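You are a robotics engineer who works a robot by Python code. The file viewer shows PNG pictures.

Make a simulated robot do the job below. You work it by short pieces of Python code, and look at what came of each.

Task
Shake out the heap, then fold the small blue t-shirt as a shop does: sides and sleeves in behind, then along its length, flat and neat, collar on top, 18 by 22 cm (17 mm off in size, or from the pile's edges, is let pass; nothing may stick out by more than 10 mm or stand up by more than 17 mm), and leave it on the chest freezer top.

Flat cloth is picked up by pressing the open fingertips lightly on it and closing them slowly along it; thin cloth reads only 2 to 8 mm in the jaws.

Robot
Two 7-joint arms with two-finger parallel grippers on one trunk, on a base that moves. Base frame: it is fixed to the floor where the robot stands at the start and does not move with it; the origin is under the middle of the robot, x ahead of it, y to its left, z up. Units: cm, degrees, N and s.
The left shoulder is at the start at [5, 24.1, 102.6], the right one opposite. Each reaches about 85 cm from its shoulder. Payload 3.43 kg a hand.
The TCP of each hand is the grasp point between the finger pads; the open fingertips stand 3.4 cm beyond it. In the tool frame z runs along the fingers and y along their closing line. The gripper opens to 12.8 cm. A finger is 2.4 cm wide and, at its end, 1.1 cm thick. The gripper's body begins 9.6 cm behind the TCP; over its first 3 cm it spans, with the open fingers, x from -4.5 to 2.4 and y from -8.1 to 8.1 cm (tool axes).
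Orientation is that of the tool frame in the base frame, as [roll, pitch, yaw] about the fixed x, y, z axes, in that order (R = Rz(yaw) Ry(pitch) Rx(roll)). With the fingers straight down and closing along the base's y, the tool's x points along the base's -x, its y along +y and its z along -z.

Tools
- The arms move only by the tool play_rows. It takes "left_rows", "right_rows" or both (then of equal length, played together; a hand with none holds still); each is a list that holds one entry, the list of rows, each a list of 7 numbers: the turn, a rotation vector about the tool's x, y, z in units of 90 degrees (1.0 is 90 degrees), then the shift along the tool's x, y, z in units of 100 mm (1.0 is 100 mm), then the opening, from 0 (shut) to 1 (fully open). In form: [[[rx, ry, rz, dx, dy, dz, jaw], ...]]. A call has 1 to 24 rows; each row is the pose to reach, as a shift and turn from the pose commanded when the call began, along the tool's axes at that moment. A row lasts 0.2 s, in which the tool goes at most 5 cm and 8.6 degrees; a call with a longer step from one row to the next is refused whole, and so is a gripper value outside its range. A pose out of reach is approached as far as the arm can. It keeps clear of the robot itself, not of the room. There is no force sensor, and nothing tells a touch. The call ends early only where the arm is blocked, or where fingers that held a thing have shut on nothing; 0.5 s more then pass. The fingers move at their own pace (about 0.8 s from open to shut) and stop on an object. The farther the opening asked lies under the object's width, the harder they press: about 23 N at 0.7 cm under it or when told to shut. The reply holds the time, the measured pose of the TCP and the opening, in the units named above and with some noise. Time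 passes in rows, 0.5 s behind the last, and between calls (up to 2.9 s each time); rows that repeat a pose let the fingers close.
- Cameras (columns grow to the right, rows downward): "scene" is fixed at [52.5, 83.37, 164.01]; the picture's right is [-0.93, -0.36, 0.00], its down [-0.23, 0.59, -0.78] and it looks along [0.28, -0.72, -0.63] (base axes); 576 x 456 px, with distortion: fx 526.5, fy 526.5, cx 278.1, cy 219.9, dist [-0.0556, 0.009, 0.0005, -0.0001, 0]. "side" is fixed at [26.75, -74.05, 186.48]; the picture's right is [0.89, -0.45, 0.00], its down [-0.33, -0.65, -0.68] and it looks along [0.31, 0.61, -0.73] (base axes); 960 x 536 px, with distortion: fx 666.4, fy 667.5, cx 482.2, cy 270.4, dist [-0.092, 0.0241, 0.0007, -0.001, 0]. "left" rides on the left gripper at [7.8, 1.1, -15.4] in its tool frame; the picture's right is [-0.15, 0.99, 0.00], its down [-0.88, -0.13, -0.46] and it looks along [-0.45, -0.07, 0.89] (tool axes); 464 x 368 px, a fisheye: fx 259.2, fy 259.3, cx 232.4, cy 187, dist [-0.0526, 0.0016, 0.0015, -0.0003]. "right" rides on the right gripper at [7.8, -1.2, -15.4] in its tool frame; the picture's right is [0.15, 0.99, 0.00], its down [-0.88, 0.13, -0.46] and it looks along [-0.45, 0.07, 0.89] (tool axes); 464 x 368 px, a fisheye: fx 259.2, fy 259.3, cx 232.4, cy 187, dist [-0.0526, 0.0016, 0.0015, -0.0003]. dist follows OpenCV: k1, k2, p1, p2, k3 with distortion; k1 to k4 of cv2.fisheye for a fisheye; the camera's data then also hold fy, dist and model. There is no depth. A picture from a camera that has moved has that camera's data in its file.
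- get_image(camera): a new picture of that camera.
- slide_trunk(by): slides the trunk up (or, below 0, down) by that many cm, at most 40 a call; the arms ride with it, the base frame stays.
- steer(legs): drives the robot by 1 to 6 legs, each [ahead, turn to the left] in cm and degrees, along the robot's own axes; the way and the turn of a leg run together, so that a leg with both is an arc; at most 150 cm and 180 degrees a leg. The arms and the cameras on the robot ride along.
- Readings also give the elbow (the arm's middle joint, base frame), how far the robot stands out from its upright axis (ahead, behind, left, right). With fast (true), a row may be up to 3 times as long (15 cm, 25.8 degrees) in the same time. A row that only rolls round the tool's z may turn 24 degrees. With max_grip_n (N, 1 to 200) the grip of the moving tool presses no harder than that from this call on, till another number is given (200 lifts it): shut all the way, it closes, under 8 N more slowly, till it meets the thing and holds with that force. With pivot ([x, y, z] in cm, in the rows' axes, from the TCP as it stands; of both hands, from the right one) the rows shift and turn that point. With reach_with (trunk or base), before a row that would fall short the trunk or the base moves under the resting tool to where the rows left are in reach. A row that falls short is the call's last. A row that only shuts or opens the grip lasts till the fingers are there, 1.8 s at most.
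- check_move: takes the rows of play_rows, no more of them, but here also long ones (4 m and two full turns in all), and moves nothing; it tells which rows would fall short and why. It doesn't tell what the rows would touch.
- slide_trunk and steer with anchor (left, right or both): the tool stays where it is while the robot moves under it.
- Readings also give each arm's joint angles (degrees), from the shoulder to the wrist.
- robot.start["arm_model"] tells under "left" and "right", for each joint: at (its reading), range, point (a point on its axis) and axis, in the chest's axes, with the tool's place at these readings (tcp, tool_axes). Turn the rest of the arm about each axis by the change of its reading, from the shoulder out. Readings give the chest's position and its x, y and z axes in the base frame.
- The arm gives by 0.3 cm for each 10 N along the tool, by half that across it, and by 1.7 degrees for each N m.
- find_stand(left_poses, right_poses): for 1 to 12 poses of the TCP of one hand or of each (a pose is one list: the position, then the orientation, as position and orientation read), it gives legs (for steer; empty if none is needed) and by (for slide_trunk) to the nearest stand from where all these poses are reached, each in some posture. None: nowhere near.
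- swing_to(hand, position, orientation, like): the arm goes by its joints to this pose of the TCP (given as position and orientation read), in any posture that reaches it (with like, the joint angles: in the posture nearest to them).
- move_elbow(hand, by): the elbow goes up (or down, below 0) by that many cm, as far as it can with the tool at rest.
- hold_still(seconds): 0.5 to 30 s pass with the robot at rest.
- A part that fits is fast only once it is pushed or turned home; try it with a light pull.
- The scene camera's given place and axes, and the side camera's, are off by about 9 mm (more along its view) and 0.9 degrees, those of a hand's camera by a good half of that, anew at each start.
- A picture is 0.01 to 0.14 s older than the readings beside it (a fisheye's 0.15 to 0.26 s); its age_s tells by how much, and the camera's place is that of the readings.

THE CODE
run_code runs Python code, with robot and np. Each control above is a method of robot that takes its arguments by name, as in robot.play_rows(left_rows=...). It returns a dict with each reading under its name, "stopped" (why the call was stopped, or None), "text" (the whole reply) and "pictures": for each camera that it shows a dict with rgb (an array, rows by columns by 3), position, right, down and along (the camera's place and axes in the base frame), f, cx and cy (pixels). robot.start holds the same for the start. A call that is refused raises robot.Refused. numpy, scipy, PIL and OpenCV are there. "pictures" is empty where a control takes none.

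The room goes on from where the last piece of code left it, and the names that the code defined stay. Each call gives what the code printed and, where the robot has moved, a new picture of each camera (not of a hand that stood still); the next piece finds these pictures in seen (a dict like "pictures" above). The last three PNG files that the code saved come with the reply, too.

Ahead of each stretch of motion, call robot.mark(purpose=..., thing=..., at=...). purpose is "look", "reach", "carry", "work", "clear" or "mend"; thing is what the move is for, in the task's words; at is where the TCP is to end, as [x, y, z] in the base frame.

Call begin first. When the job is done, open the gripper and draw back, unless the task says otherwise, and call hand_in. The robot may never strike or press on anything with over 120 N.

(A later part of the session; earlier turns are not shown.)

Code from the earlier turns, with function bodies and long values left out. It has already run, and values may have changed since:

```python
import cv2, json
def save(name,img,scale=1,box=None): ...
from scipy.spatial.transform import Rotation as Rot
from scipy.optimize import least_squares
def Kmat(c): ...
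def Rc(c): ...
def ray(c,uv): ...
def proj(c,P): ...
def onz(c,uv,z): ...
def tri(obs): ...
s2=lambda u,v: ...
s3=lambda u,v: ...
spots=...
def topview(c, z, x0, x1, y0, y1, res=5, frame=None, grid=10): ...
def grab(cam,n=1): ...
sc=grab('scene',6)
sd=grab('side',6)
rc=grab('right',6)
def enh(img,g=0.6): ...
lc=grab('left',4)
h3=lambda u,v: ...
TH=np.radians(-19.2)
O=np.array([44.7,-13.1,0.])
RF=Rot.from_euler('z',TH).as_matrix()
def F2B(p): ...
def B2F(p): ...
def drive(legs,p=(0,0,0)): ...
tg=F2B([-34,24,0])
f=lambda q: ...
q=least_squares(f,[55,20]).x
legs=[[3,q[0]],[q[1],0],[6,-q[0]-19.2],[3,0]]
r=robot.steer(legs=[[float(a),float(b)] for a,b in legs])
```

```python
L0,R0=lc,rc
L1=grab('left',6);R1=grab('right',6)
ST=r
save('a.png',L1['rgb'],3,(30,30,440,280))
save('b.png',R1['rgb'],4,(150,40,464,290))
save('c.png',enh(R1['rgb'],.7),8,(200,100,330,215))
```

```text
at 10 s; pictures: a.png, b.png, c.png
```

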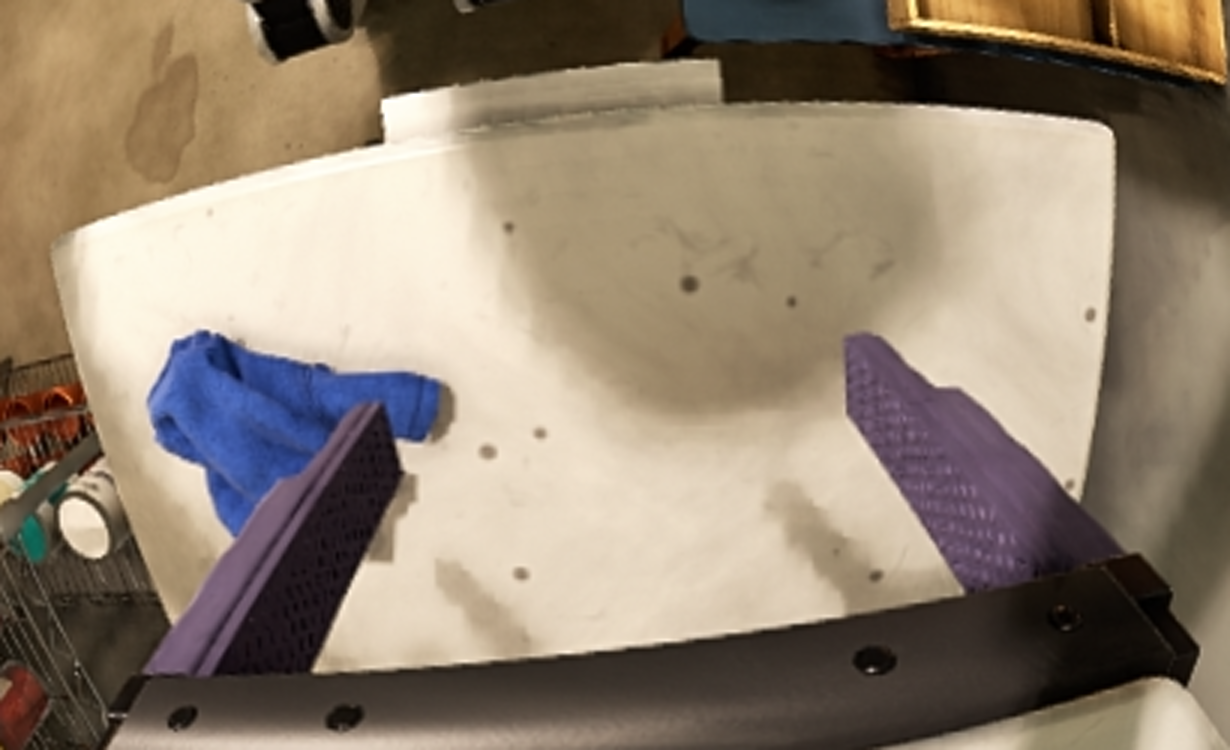

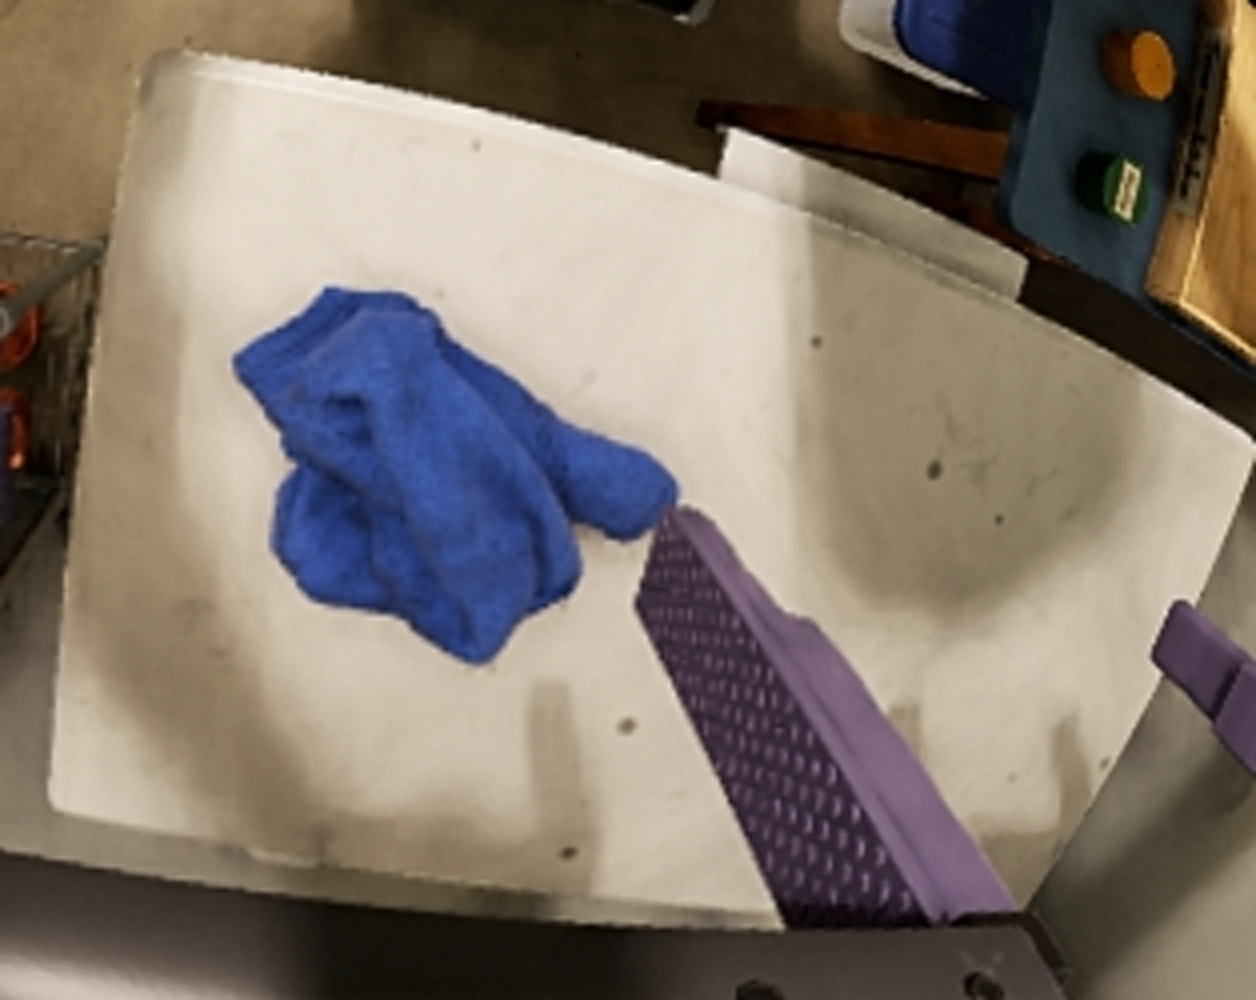

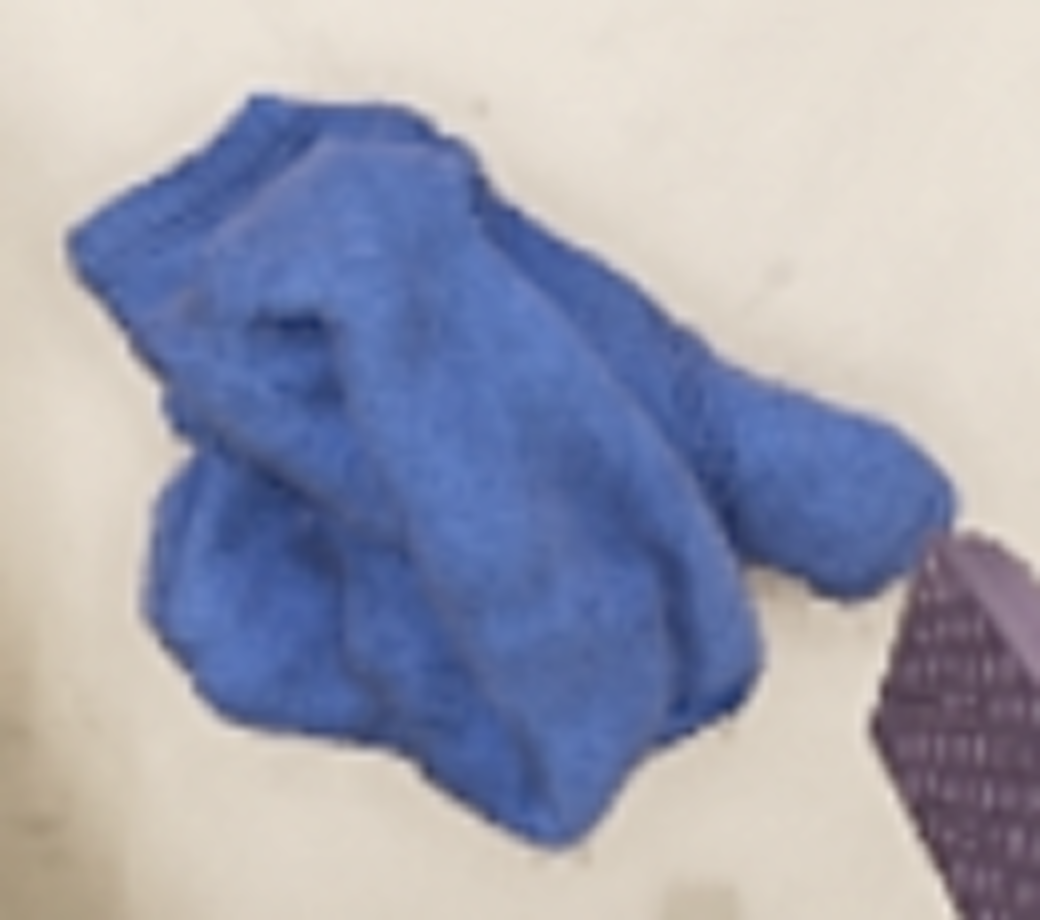

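```python
def blob(c,uv,rad=4):
    g=c['rgb'].astype(np.float32).mean(2); u,v=uv
    for it in range(3):
        iu,iv=int(round(u)),int(round(v))
        if iu-rad<0 or iv-rad<0 or iu+rad+1>g.shape[1] or iv+rad+1>g.shape[0]: return None
        p=g[iv-rad:iv+rad+1,iu-rad:iu+rad+1]
        bg=np.median(np.r_[p[0],p[-1],p[:,0],p[:,-1]]); w=bg-p; w=np.clip(w-0.3*w.max(),0,None)
        if w.sum()<=0: return None
        yy,xx=np.mgrid[-rad:rad+1,-rad:rad+1]; u=iu+(w*xx).sum()/w.sum(); v=iv+(w*yy).sum()/w.sum()
    return np.array([u,v])
OBS=[]
def add(cam,c,d,rad=4):
    for k,uv in d.items():
        b=blob(c,uv,rad)
        if b is not None and np.linalg.norm(b-uv)<2.5: OBS.append((cam,c,k,b))
        else: print('skip',cam,k)
add('scene',sc,{k:s2(*v[0]) for k,v in spots.items()}|{'A':s2(391,475),'M':s2(833,568)})
add('side',sd,{k:s3(*v[1]) for k,v in spots.items()}|{'K':s3(256,111),'M':s3(140,722)},3)
f=lambda u,v:((u+.5)/3-.5+30,(v+.5)/3-.5+30)
add('left',L1,{'H':f(508,228),'F':f(689,284),'G':f(791,301),'K':f(1090,314),'I':f(1070,484),'C':f(488,452),'D':f(540,433),'B':f(521,573),'E':f(876,575),'M':f(210,213)},3)
f=lambda u,v:((u+.5)/4-.5+150,(v+.5)/4-.5+40)
add('right',R1,{'H':f(816,342),'F':f(934,469),'G':f(998,519),'B':f(627,725),'A':f(568,852),'E':f(1104,763),'M':f(476,146)},3)
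add('left',L0,{'H':h3(773,673)},3)
CAMS=['scene','side','left','right']; CAL={k:np.zeros(6) for k in CAMS}
def fix(cam,c,x=None):
    x=CAL[cam] if x is None else x
    R=Rc(c); R2=R@Rot.from_rotvec(np.radians(x[:3])).as_matrix()
    d=dict(c); d['position']=np.array(c['position'])+R@x[3:]; d['right'],d['down'],d['along']=R2.T; return d
EXTRA=[]  # (cam, c, known 3d point, uv, weight)
def bundle(zprior=None):
    global PTS,ZT
    names=sorted({o[2] for o in OBS}); P0=[]
    for n in names:
        o=[q for q in OBS if q[2]==n][0]; P0.append(onz(o[1],[o[3]],86)[0,:2])
    x0=np.r_[np.zeros(24),86,np.ravel(P0)]
    def res(x):
        out=[]; cache={}
        for cam,c,k,uv in OBS:
            i=CAMS.index(cam); j=names.index(k)
            if id(c) not in cache: cache[id(c)]=fix(cam,c,x[6*i:6*i+6])
            out.append((proj(cache[id(c)],[[*x[25+2*j:27+2*j],x[24]]])[0]-uv)/(0.3 if i<2 else 0.5))
        for cam,c,P,uv,w in EXTRA:
            i=CAMS.index(cam); out.append((proj(fix(cam,c,x[6*i:6*i+6]),[P])[0]-uv)/w)
        for i in range(4):
            s=1 if i<2 else .55
            out.append(x[6*i:6*i+6]/(s*np.array([.55,.55,.55,.5,.5,.8])))
        if zprior: out.append([(x[24]-zprior[0])/zprior[1]])
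        return np.concatenate(out)
    s=least_squares(res,x0,loss='soft_l1',f_scale=2); x=s.x
    for i,k in enumerate(CAMS): CAL[k]=x[6*i:6*i+6]; print(k,CAL[k])
    cov=np.linalg.inv(s.jac.T@s.jac); ZT=x[24]
    PTS={n:np.r_[x[25+2*j:27+2*j],ZT] for j,n in enumerate(names)}
    print('z',ZT,np.sqrt(cov[24,24]),'rms',np.sqrt(np.mean(s.fun**2)),'max',np.abs(s.fun).max())
bundle()
def pose(st,h): return np.array(st[h+'_position'],float),Rot.from_euler('xyz',st[h+'_orientation'],degrees=True).as_matrix()
for h,c in (('left',L1),('right',R1)):
    p,R=pose(ST,h); tips=np.array([[a,b,3.4] for a in(-1.2,1.2) for b in(-6.4,6.4,-7.5,7.5)])@R.T+p
    im=cv2.resize(c['rgb'],None,fx=5,fy=5,interpolation=cv2.INTER_CUBIC)
    for col,cc in(((255,0,0),c),((0,255,0),fix(h,c))):
        for u,v in proj(cc,tips): cv2.circle(im,(int(u*5+2),int(v*5+2)),3,col,-1)
    save(h+'.png',im[600:1100,550:1850])
```

```text
skip side I
skip side M
skip left I
skip right E
scene [-0.51  0.29  0.63  0.06  0.76  0.02]
side [-0.04  0.24  0.52 -0.19  0.09 -0.24]
left [-0.06 -0.11  0.1  -0.1   0.18 -0.84]
right [-0.04 -0.14 -0.48 -0.06 -0.06  0.38]
z 84.6689558720393 0.40154465839053805 rms 0.4241795534684053 max 1.902761356419969
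at 10 s; pictures: left.png, right.png
```

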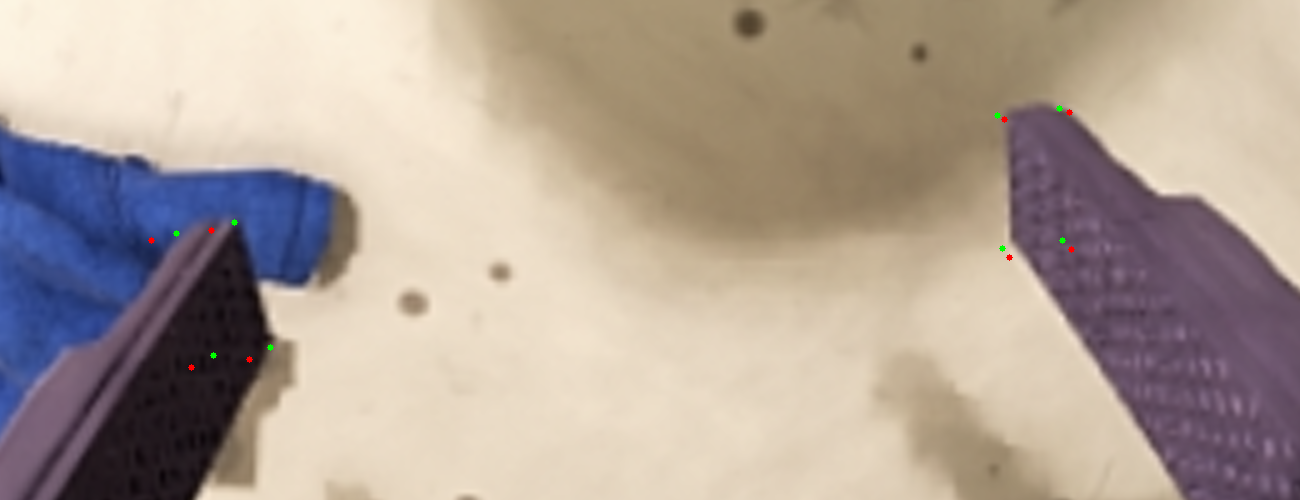

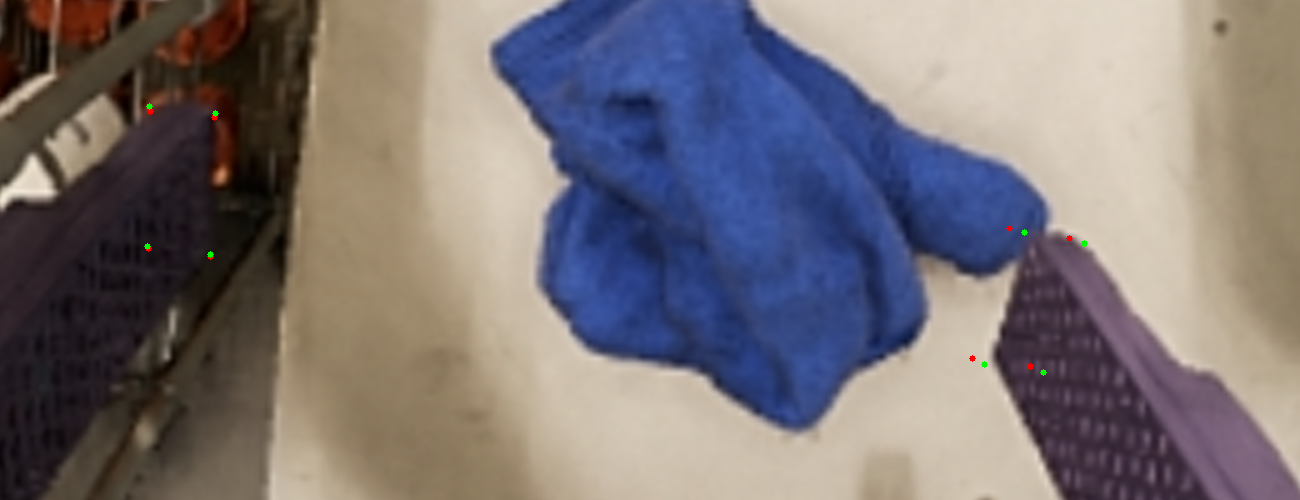

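```python
f5=lambda u,v:np.array(((u+550+.5)/5-.5,(v+600+.5)/5-.5))
for h,c,uvs in (('left',L1,[(236,222),(270,343),(1005,116),(1012,240)]),('right',R1,[(215,114),(210,248),(1030,235),(995,355)])):
    p,R=pose(ST,h)
    for t,uv in zip([(1.15,-6.4,3.4),(-1.15,-6.4,3.4),(1.15,6.4,3.4),(-1.15,6.4,3.4)],uvs):
        EXTRA.append((h,c,R@np.array(t)+p,f5(*uv),1.2))
bundle()
def tv(cam,c,z,u0,u1,v0,v1,res=10,grid=5,g=.75):
    c=fix(cam,c); c['rgb']=enh(c['rgb'],g); return topview(c,z,u0,u1,v0,v1,res,F2B,grid)
ims=[tv(k,c,ZT+1.5,3,38,0,42,16) for k,c in(('scene',sc),('side',sd),('left',L1),('right',R1))]
save('a.png',np.vstack([np.hstack(ims[:2]),np.hstack(ims[2:])]))
print(B2F([20.5,21.64,0]))
```

```text
scene [-0.52  0.28  0.66  0.05  0.75  0.26]
side [-0.07  0.28  0.53 -0.16  0.12 -0.18]
left [-0.09 -0.11  0.13 -0.18  0.21 -0.64]
right [-0.03 -0.16 -0.46 -0.11 -0.02  0.56]
z 84.57278814072953 0.2296994811277513 rms 0.41280125507450516 max 1.5124932624248304
[-34.28  24.85   0.  ]
at 10 s; pictures: a.png
```

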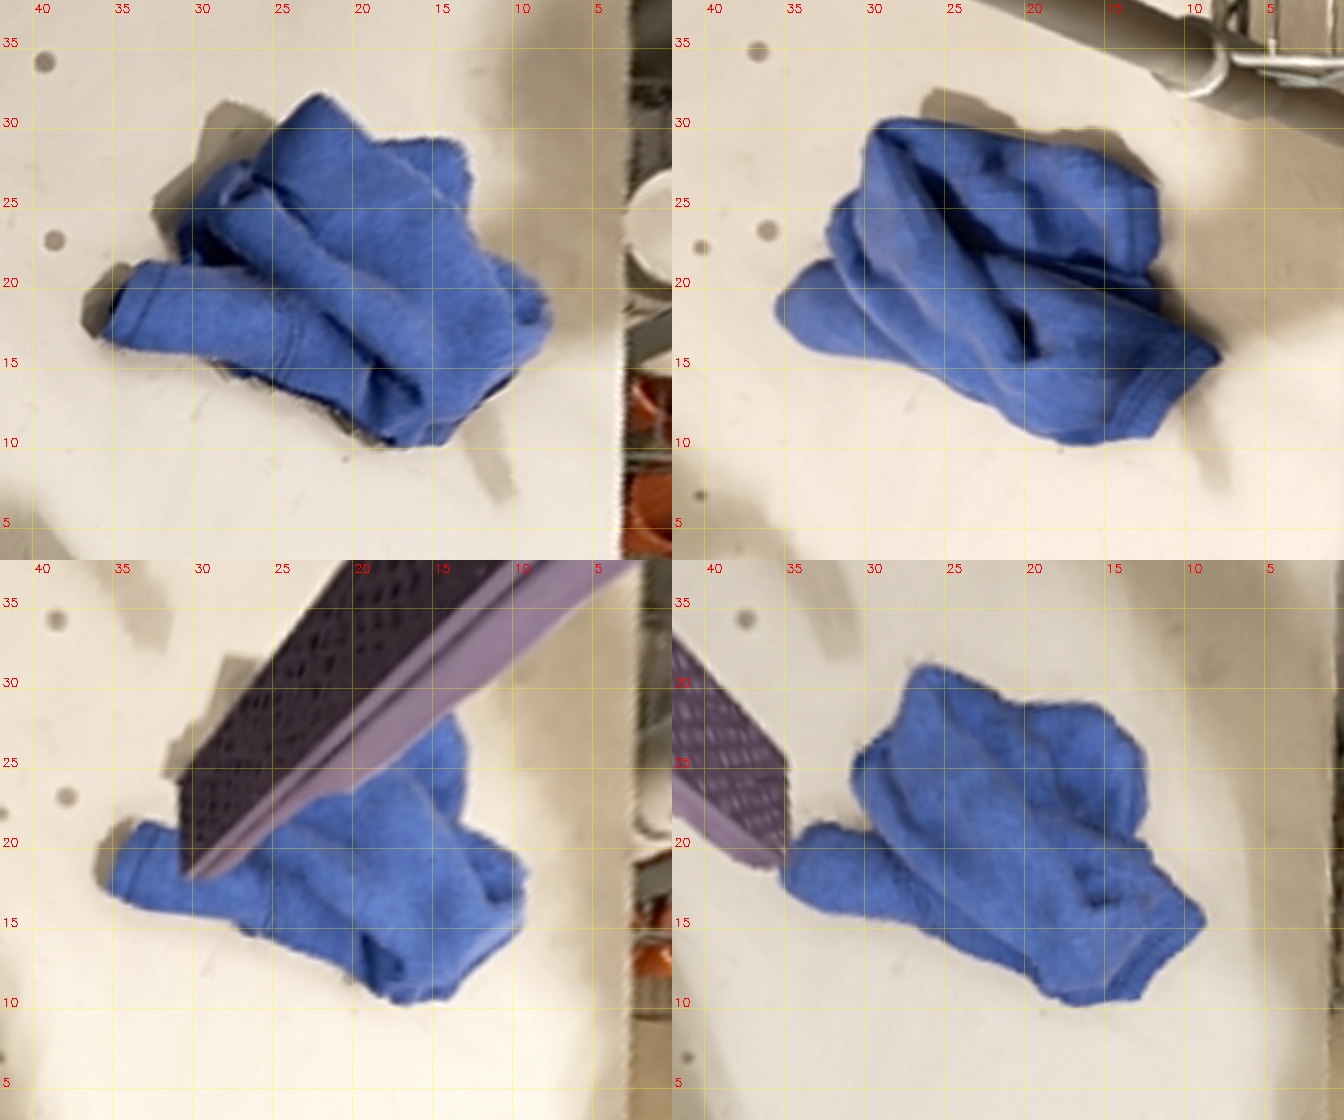

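```python
from scipy.interpolate import PchipInterpolator
from scipy.spatial.transform import RotationSpline, Slerp
R0m=np.diag([-1.,1,-1])
def ori(yaw=0,pitch=0,roll=0):
    return RF@Rot.from_euler('ZYX',[yaw,-pitch,roll],degrees=True).as_matrix()@R0m
def oriT(yaw=0,fwd=0,left=0):
    # closing line yawed, then the fingers leant toward +u (fwd) and +v (left), degrees
    return RF@Rot.from_rotvec(np.radians([left,-fwd,0])).as_matrix()@Rot.from_euler('z',yaw,degrees=True).as_matrix()@R0m
CMD={}
def sync(st,hands=('left','right')):
    for h in hands:
        p,R=pose(st,h); j=CMD[h][2] if h in CMD else 1.0
        CMD[h]=(p,R,j)
sync(ST)
TIP=3.4
def W(tipF,R,jaw=None):   # waypoint: fingertip centre in the freezer frame, z above the lid; jaw in cm
    t=np.array(tipF,float)+[0,0,ZT]; return (F2B(t),R,None if jaw is None else jaw/12.8)
def tipF(h,st=None):
    p,R=(CMD[h][:2] if st is None else pose(st,h)); return B2F(p+R[:,2]*TIP)-[0,0,ZT]
def curve(h,wps):
    p0,Ra,j0=CMD[h]; P=[p0+Ra[:,2]*TIP];Rs=[Ra];J=[j0]
    for p,R,j in wps: P.append(p);Rs.append(R);J.append(J[-1] if j is None else j)
    return np.array(P),Rs,np.array(J)
def plan(paths,v=4.0,w=7.5,n=None,knots=None,ease=True,linear=False):
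    C={h:curve(h,wp) for h,wp in paths.items()}; m=len(next(iter(paths.values())))
    if knots is None:
        d=np.zeros(m)
        for P,Rs,J in C.values():
            for i in range(m):
                d[i]=max(d[i],np.linalg.norm(P[i+1]-P[i])/v,np.degrees(Rot.from_matrix(Rs[i].T@Rs[i+1]).magnitude())/w,0.3)
        k=np.r_[0,np.cumsum(d)]
    else: k=np.r_[0,knots].astype(float)
    s=np.linspace(0,k[-1],600); D={}
    for h,(P,Rs,J) in C.items():
        Q=Rot.from_matrix(np.array(Rs)).as_quat()
        for i in range(1,len(Q)):
            if Q[i]@Q[i-1]<0: Q[i]*=-1
        X=np.c_[P,Q,J]
        D[h]=(lambda t,X=X:np.array([np.interp(t,k,X[:,i]) for i in range(8)]).T) if (linear or m==1) else PchipInterpolator(k,X)
    def ev(h,t):
        X=D[h](t); R=Rot.from_quat(X[:,3:7]); return X[:,:3]-R.as_matrix()[:,:,2]*TIP,R,X[:,7]
    if knots is not None: ts=np.arange(1,int(k[-1])+1,dtype=float)
    else:
        cost=np.full(len(s)-1,1e-4)
        for h in C:
            p,R,j=ev(h,s); cost=np.maximum(cost,np.maximum(np.linalg.norm(np.diff(p,axis=0),axis=1)/v,np.degrees((R[:-1].inv()*R[1:]).magnitude())/w))
        cc=np.r_[0,np.cumsum(cost)]; N=n or max(1,int(np.ceil(cc[-1]+(1.0 if ease and cc[-1]>2 else 0))))
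        wt=np.ones(N)
        if ease and N>2: wt[0]=wt[-1]=.5
        ts=np.interp(np.cumsum(wt)/wt.sum()*cc[-1],cc,s)
    out={}
    for h in C:
        p,R,j=ev(h,ts); out[h]=[(p[i],R[i].as_matrix(),float(np.clip(j[i],0,1))) for i in range(len(ts))]
    return out
def torows(h,seq,base=None):
    p0,Ra,_=base or CMD[h]
    return [[*map(float,np.degrees(Rot.from_matrix(Ra.T@R).as_rotvec())/90),*map(float,Ra.T@(p-p0)/10),j] for p,R,j in seq]
def check(pl):
    n=len(next(iter(pl.values()))); idx=np.unique(np.round(np.linspace(0,n-1,min(n,24))).astype(int))
    r=robot.check_move(**{h+'_rows':[torows(h,[s[i] for i in idx])] for h,s in pl.items()}); print(n,'rows:',r['text']); return r
def report(r):
    for h in('left','right'):
        print(h,'tip',tipF(h,r),'cmd',tipF(h),'jaw',r[h+'_gripper_width'],'q',r[h+'_joint angles'],'elbow',B2F(r[h+'_elbow']))
    print('t',r['t'],'stopped',r['stopped'],'chest',B2F(r['chest position']))
def play(pl,quiet=False,**kw):
    global ST
    n=len(next(iter(pl.values()))); nc=int(np.ceil(n/24)); cuts=np.round(np.linspace(0,n,nc+1)).astype(int)
    for a,b in zip(cuts[:-1],cuts[1:]):
        r=robot.play_rows(**{h+'_rows':[torows(h,s[a:b])] for h,s in pl.items()},**kw); ST=r
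        for h,s in pl.items(): CMD[h]=s[b-1]
        if r['stopped']:
            print('STOPPED',r['text']); sync(r,list(pl)); break
    if not quiet: report(r)
    return r
pl=plan({'left':[W([15,31,11],oriT(-70,0,-12),6)],'right':[W([12,10,11],oriT(-10,0,12),6)]})
check(pl)
```

```text
11 rows: every row is in reach
at 10 s; pictures: scene, side
```

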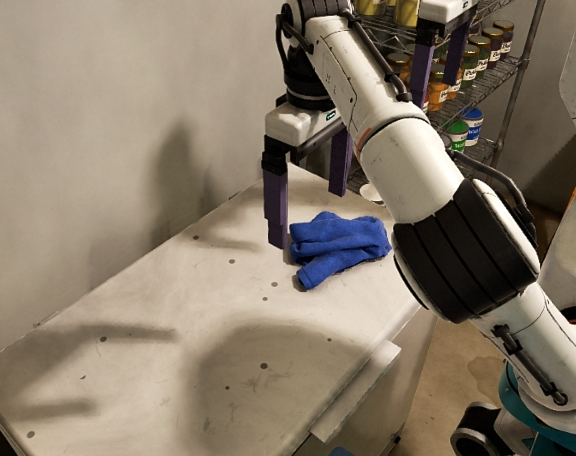

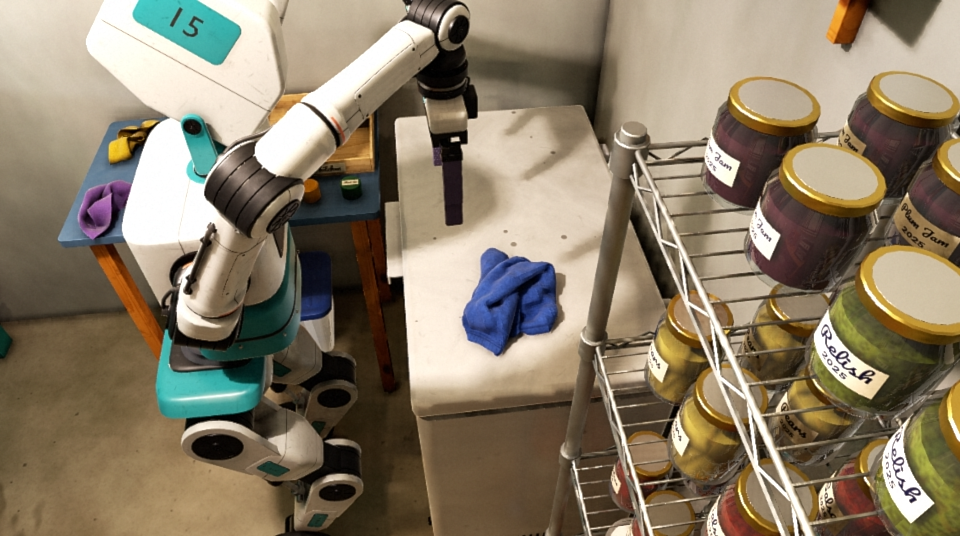

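```python
pl=plan({'left':[W([15,31,11],oriT(-70,0,-12),7)],'right':[W([13,11,11],oriT(-10,0,12),7)]})
def mark(purpose,thing,pl,h=None):
    h=h or list(pl)[0]; robot.mark(purpose=purpose,thing=thing,at=[round(float(x),1) for x in pl[h][-1][0]])
mark('reach','small blue t-shirt',pl)
r=play(pl)
L2=grab('left',5);R2=grab('right',5)
save('a.png',enh(L2['rgb'],.7),4,(90,30,400,270))
save('b.png',enh(R2['rgb'],.7),4,(120,30,430,270))
```

```text
left tip [14.96 31.02 10.94] cmd [15. 31. 11.] jaw 7.0 q [114.9, 22.3, -110.9, 85.5, 121.1, -72.0, -16.6] elbow [ -3.55  60.07 125.4 ]
right tip [12.97 11.01 11.04] cmd [13. 11. 11.] jaw 6.98 q [128.3, 37.7, -126.9, 99.6, -53.9, 66.5, -121.9] elbow [ -7.12 -16.03 128.5 ]
t 13.0 stopped None chest [-34.32  24.85 113.67]
at 13 s; pictures: scene, right, left, side, a.png, b.png
```

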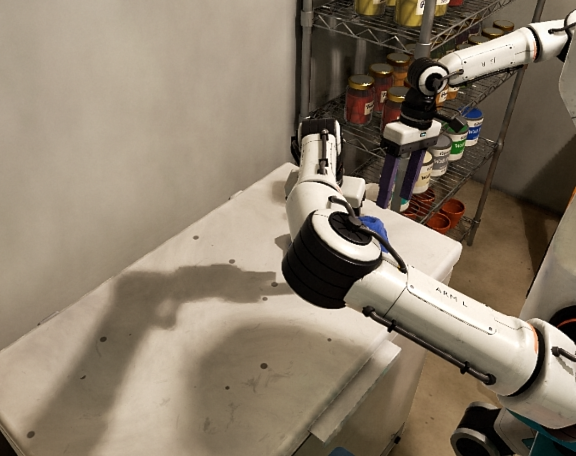

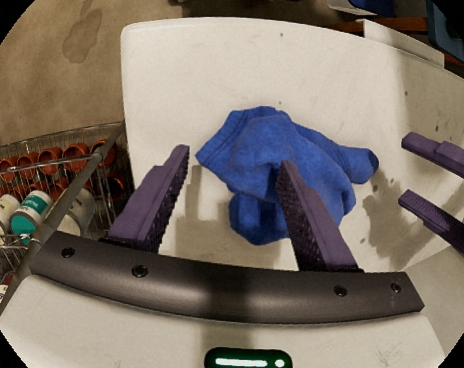

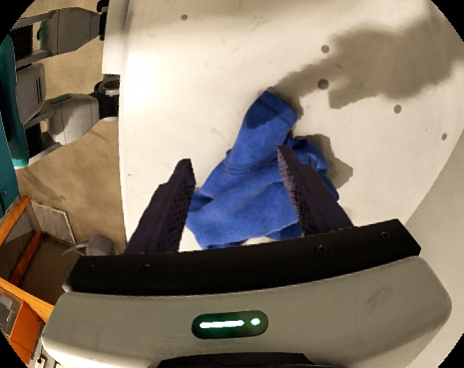

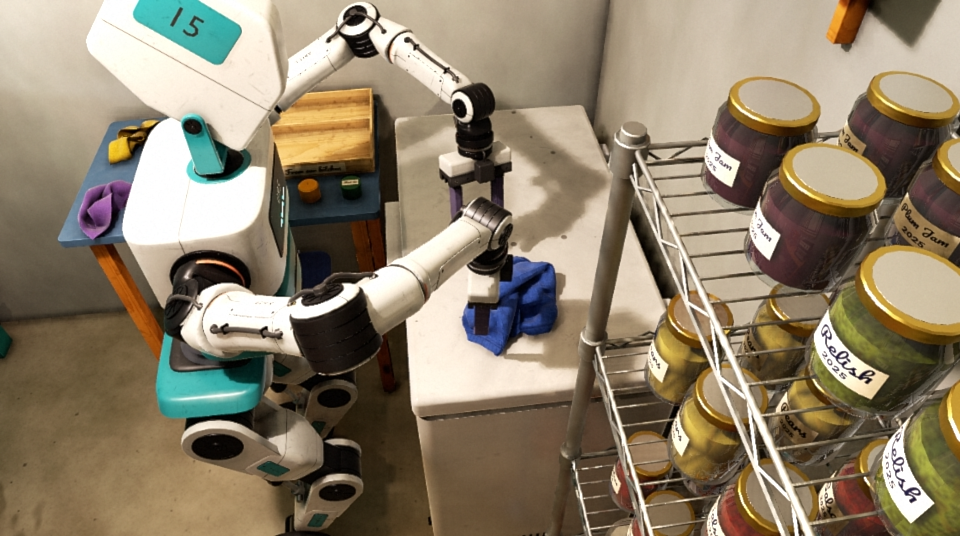

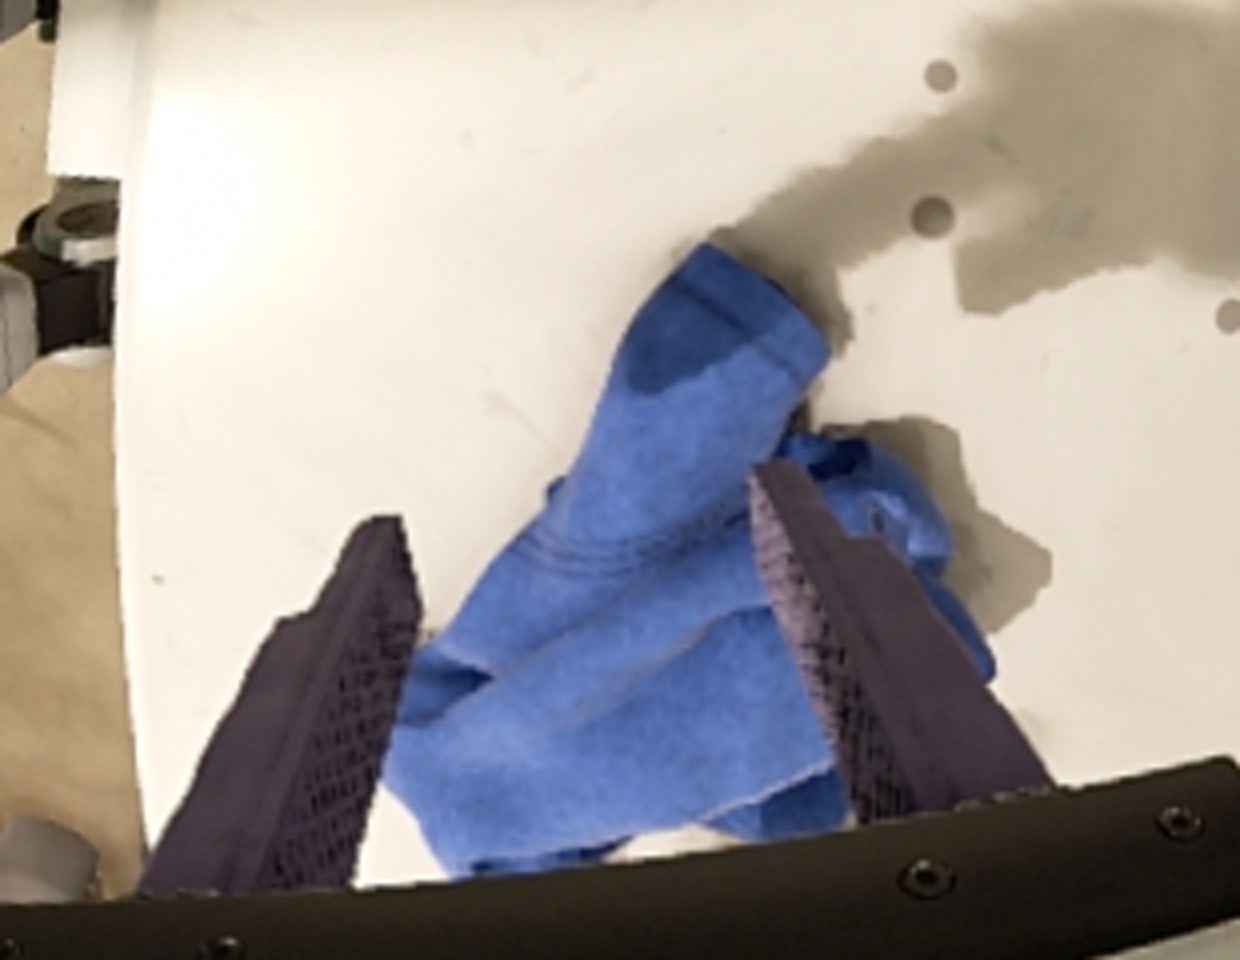

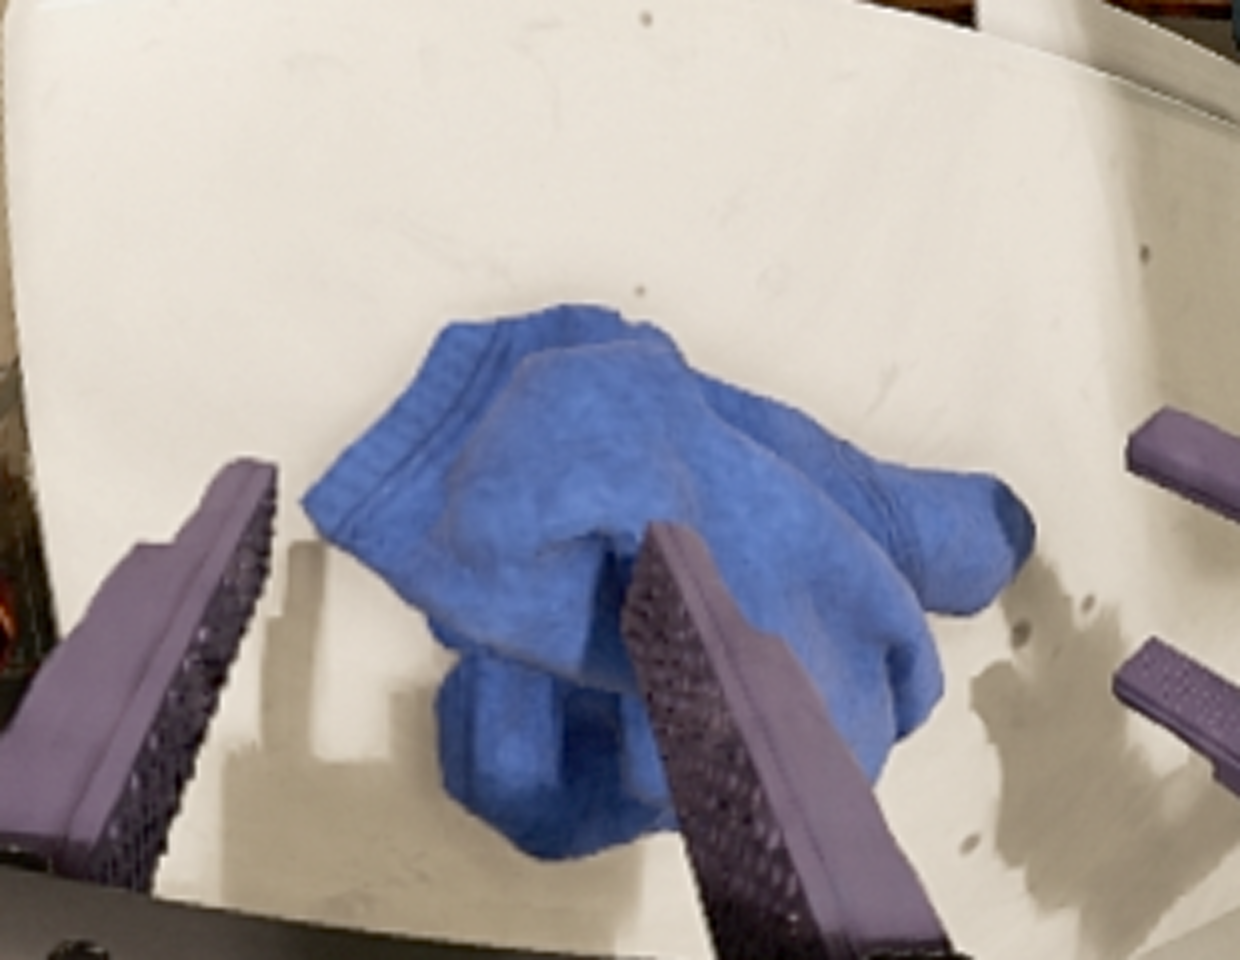

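```python
def auto(cam,c,names=None,rad=4,tol=3.0,minc=12):
    cf=fix(cam,c); got=[]
    g=c['rgb'].astype(np.float32)
    for n,P in PTS.items():
        if names and n not in names: continue
        uv=proj(cf,[P])[0]; b=blob(c,uv,rad)
        if b is None or np.linalg.norm(b-uv)>tol: continue
        iu,iv=int(round(b[0])),int(round(b[1])); R_=rad+1
        p=g[iv-R_:iv+R_+1,iu-R_:iu+R_+1].mean(2)
        if p.shape!=(2*R_+1,2*R_+1): continue
        ring=np.r_[p[0],p[-1],p[:,0],p[:,-1]]
        if ring.std()<7 and ring.mean()>80 and ring.mean()-p[R_,R_]>minc: OBS.append((cam,c,n,b)); got.append((n,np.round(b-uv,1).tolist()))
    print(cam,got)
auto('left',L2,rad=6);auto('right',R2)
bundle()
sdf=fix('side',sd);scf=fix('scene',sc)
def T(obs):
    p,e=tri([(fix(k,c),uv) for k,c,uv in obs]); return B2F(p)-[0,0,ZT],e
fr=lambda u,v:((u+.5)/4-.5+120,(v+.5)/4-.5+30)
fl=lambda u,v:((u+.5)/4-.5+90,(v+.5)/4-.5+30)
z8=lambda u,v,x,y:((u+.5)/8-.5+x,(v+.5)/8-.5+y)
print('neck R',*T([('right',R2,fr(303,503)),('side',sd,z8(378,925,450,240)),('right',R1,z8(66,240,200,100)),('right',R0,z8(152,162,215,190))]))
print('collar kink',*T([('right',R2,fr(446,324)),('side',sd,z8(142,797,450,240)),('right',R1,z8(255,95,200,100)),('right',R0,z8(402,92,215,190))]))
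print('R edge kink',*T([('right',R2,fr(432,628)),('right',R1,z8(170,420,200,100)),('right',R0,z8(196,358,215,190))]))
print('armhole seam at edge',*T([('right',R2,fr(845,445)),('left',L2,fl(515,538)),('scene',sc,z8(560,528,280,200))]))
print('cuff corner',*T([('left',L2,fl(708,243)),('scene',sc,z8(220,715,280,200))]))
print('cuff corner2',*T([('left',L2,fl(831,348)),('scene',sc,z8(133,580,280,200))]))
ims=[tv(k,c,ZT+1.0,5,33,3,40,20) for k,c in(('left',L2),('right',R2))]
save('a.png',np.hstack(ims))
sd2=grab('side',4)
save('b.png',enh(R2['rgb'],.6),10,(190,95,300,200))
```

```text
left [('A', [-2.0, 2.0]), ('M', [-1.9, 1.1])]
right [('F', [0.3, 0.4]), ('M', [0.2, -0.1])]
scene [-0.39  0.46  0.63 -0.05  0.94  0.27]
side [-0.05  0.18  0.57 -0.15  0.07  0.02]
left [ 0.08 -0.18  0.04 -0.14  0.26 -0.82]
right [ 0.1  -0.12 -0.51 -0.13  0.01  0.38]
z 84.79844624415877 0.11847650691998012 rms 0.5291731105039409 max 1.8712219712045013
neck R [15.47  8.55  0.23] [0.05, 0.07, 0.05, 0.12]
collar kink [10.47 12.89  0.53] [0.06, 0.02, 0.02, 0.02]
R edge kink [19.99 12.27  0.65] [0.14, 0.08, 0.07]
armhole seam at edge [13.83 25.16  2.28] [0.34, 0.09, 0.28]
cuff corner [17.26 34.87  0.69] [0.09, 0.09]
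cuff corner2 [21.45 32.91  1.26] [0.0, 0.0]
at 13 s; pictures: a.png, b.png
```

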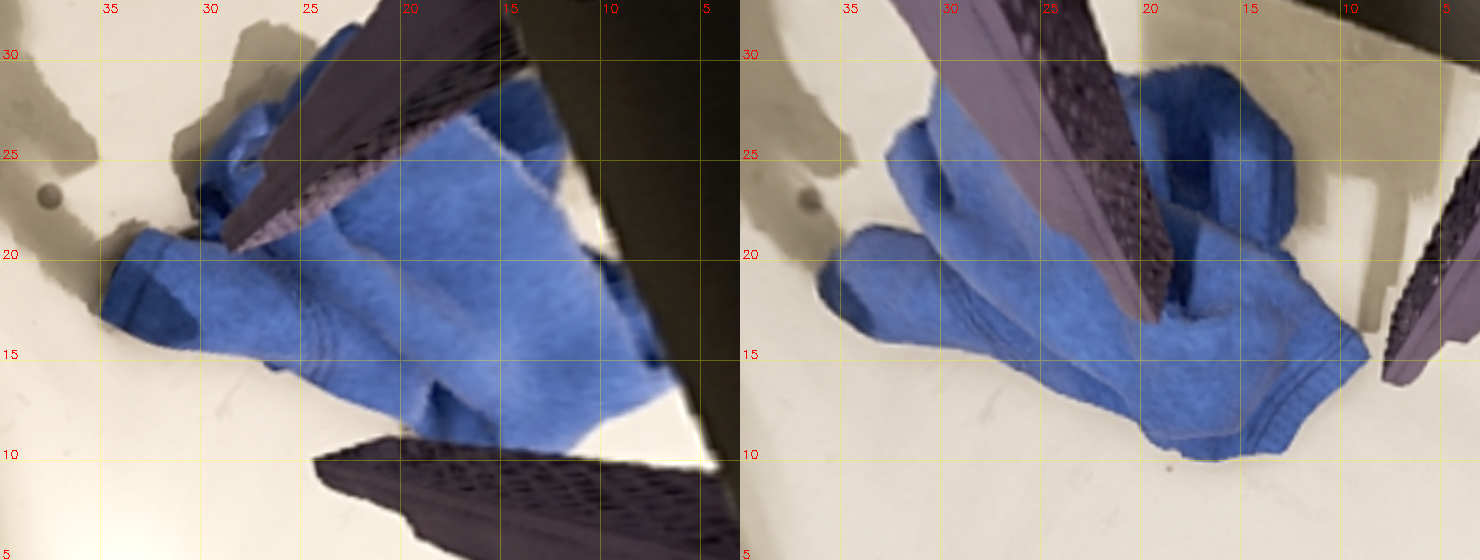

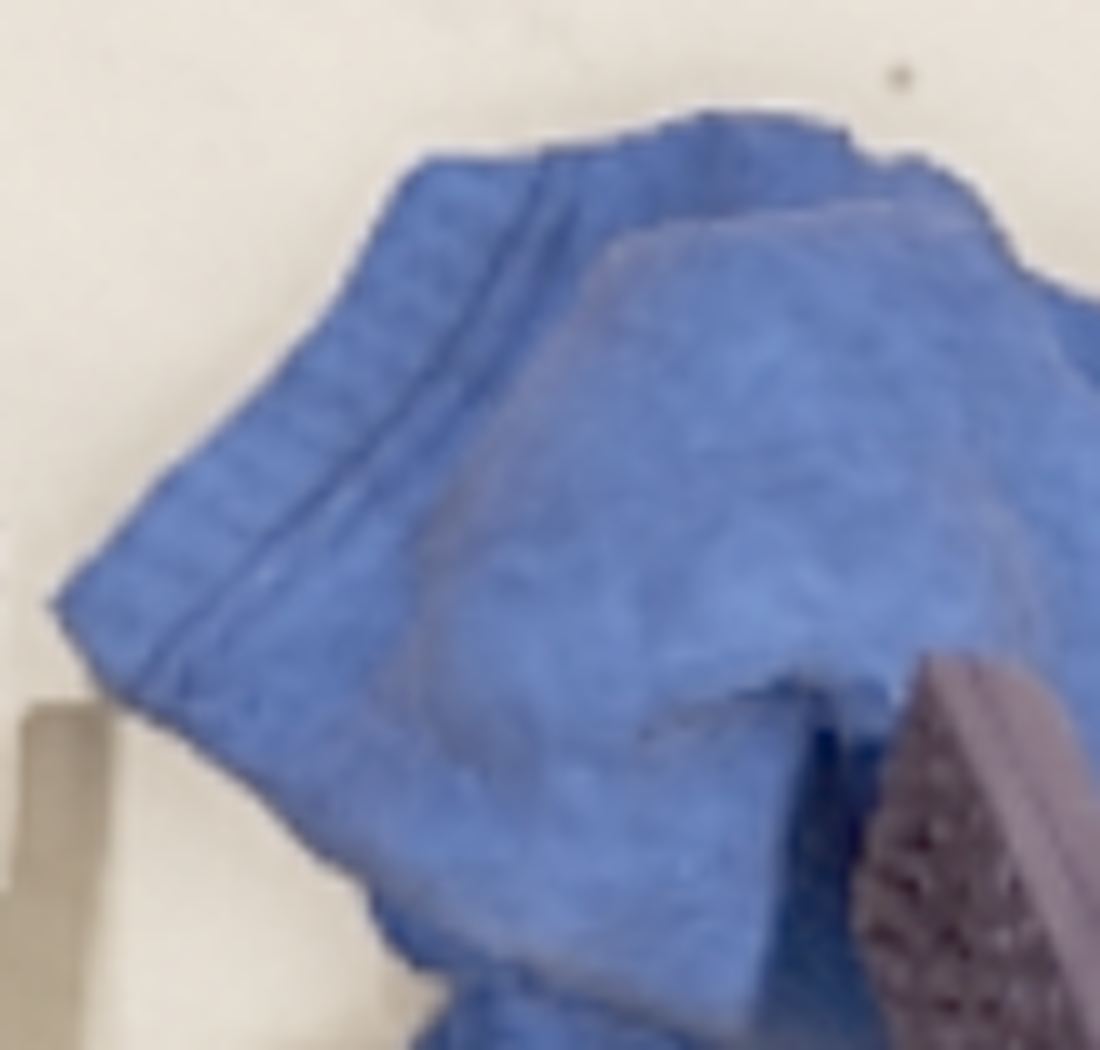

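```python
def cat(*pls):
    return {h:sum([p[h] for p in pls],[]) for h in pls[0]}
def jawrows(pl,jaws):
    # append rows that only change the opening (cm); jaws: list, or dict hand->list
    for h,s in pl.items():
        js=jaws[h] if isinstance(jaws,dict) else jaws
        p,R,j0=s[-1]; s+= [(p,R,j0 if j is None else j/12.8) for j in js]
    return pl
Rg=oriT(-106,0,-10)
pl=plan({'left':[W([15.2,26.3,6.5],Rg,5),W([15.2,25.4,1.5],Rg,5)]},v=3)
jawrows(pl,[5,4,3,2,0,0])
check(pl)
mark('reach','small blue t-shirt (left shoulder)',pl)
r=play(pl)
L3=grab('left',3);R3=grab('right',3)
save('a.png',enh(L3['rgb'],.7),4,(90,30,400,270))
save('b.png',enh(R3['rgb'],.7),4,(150,30,460,270))
```

```text
14 rows: every row is in reach
left tip [15.24 25.36  1.62] cmd [15.2 25.4  1.5] jaw 0.67 q [103.5, 12.3, -110.6, 80.6, 111.4, -66.4, -45.9] elbow [ -0.26  54.87 120.1 ]
right tip [12.94 10.97 10.82] cmd [13.   11.   10.77] jaw 6.98 q [128.4, 37.7, -126.9, 99.6, -53.9, 66.6, -122.0] elbow [ -7.22 -16.07 128.5 ]
t 17.9 stopped None chest [-34.34  24.85 113.57]
at 19 s; pictures: scene, left, side, a.png, b.png
```

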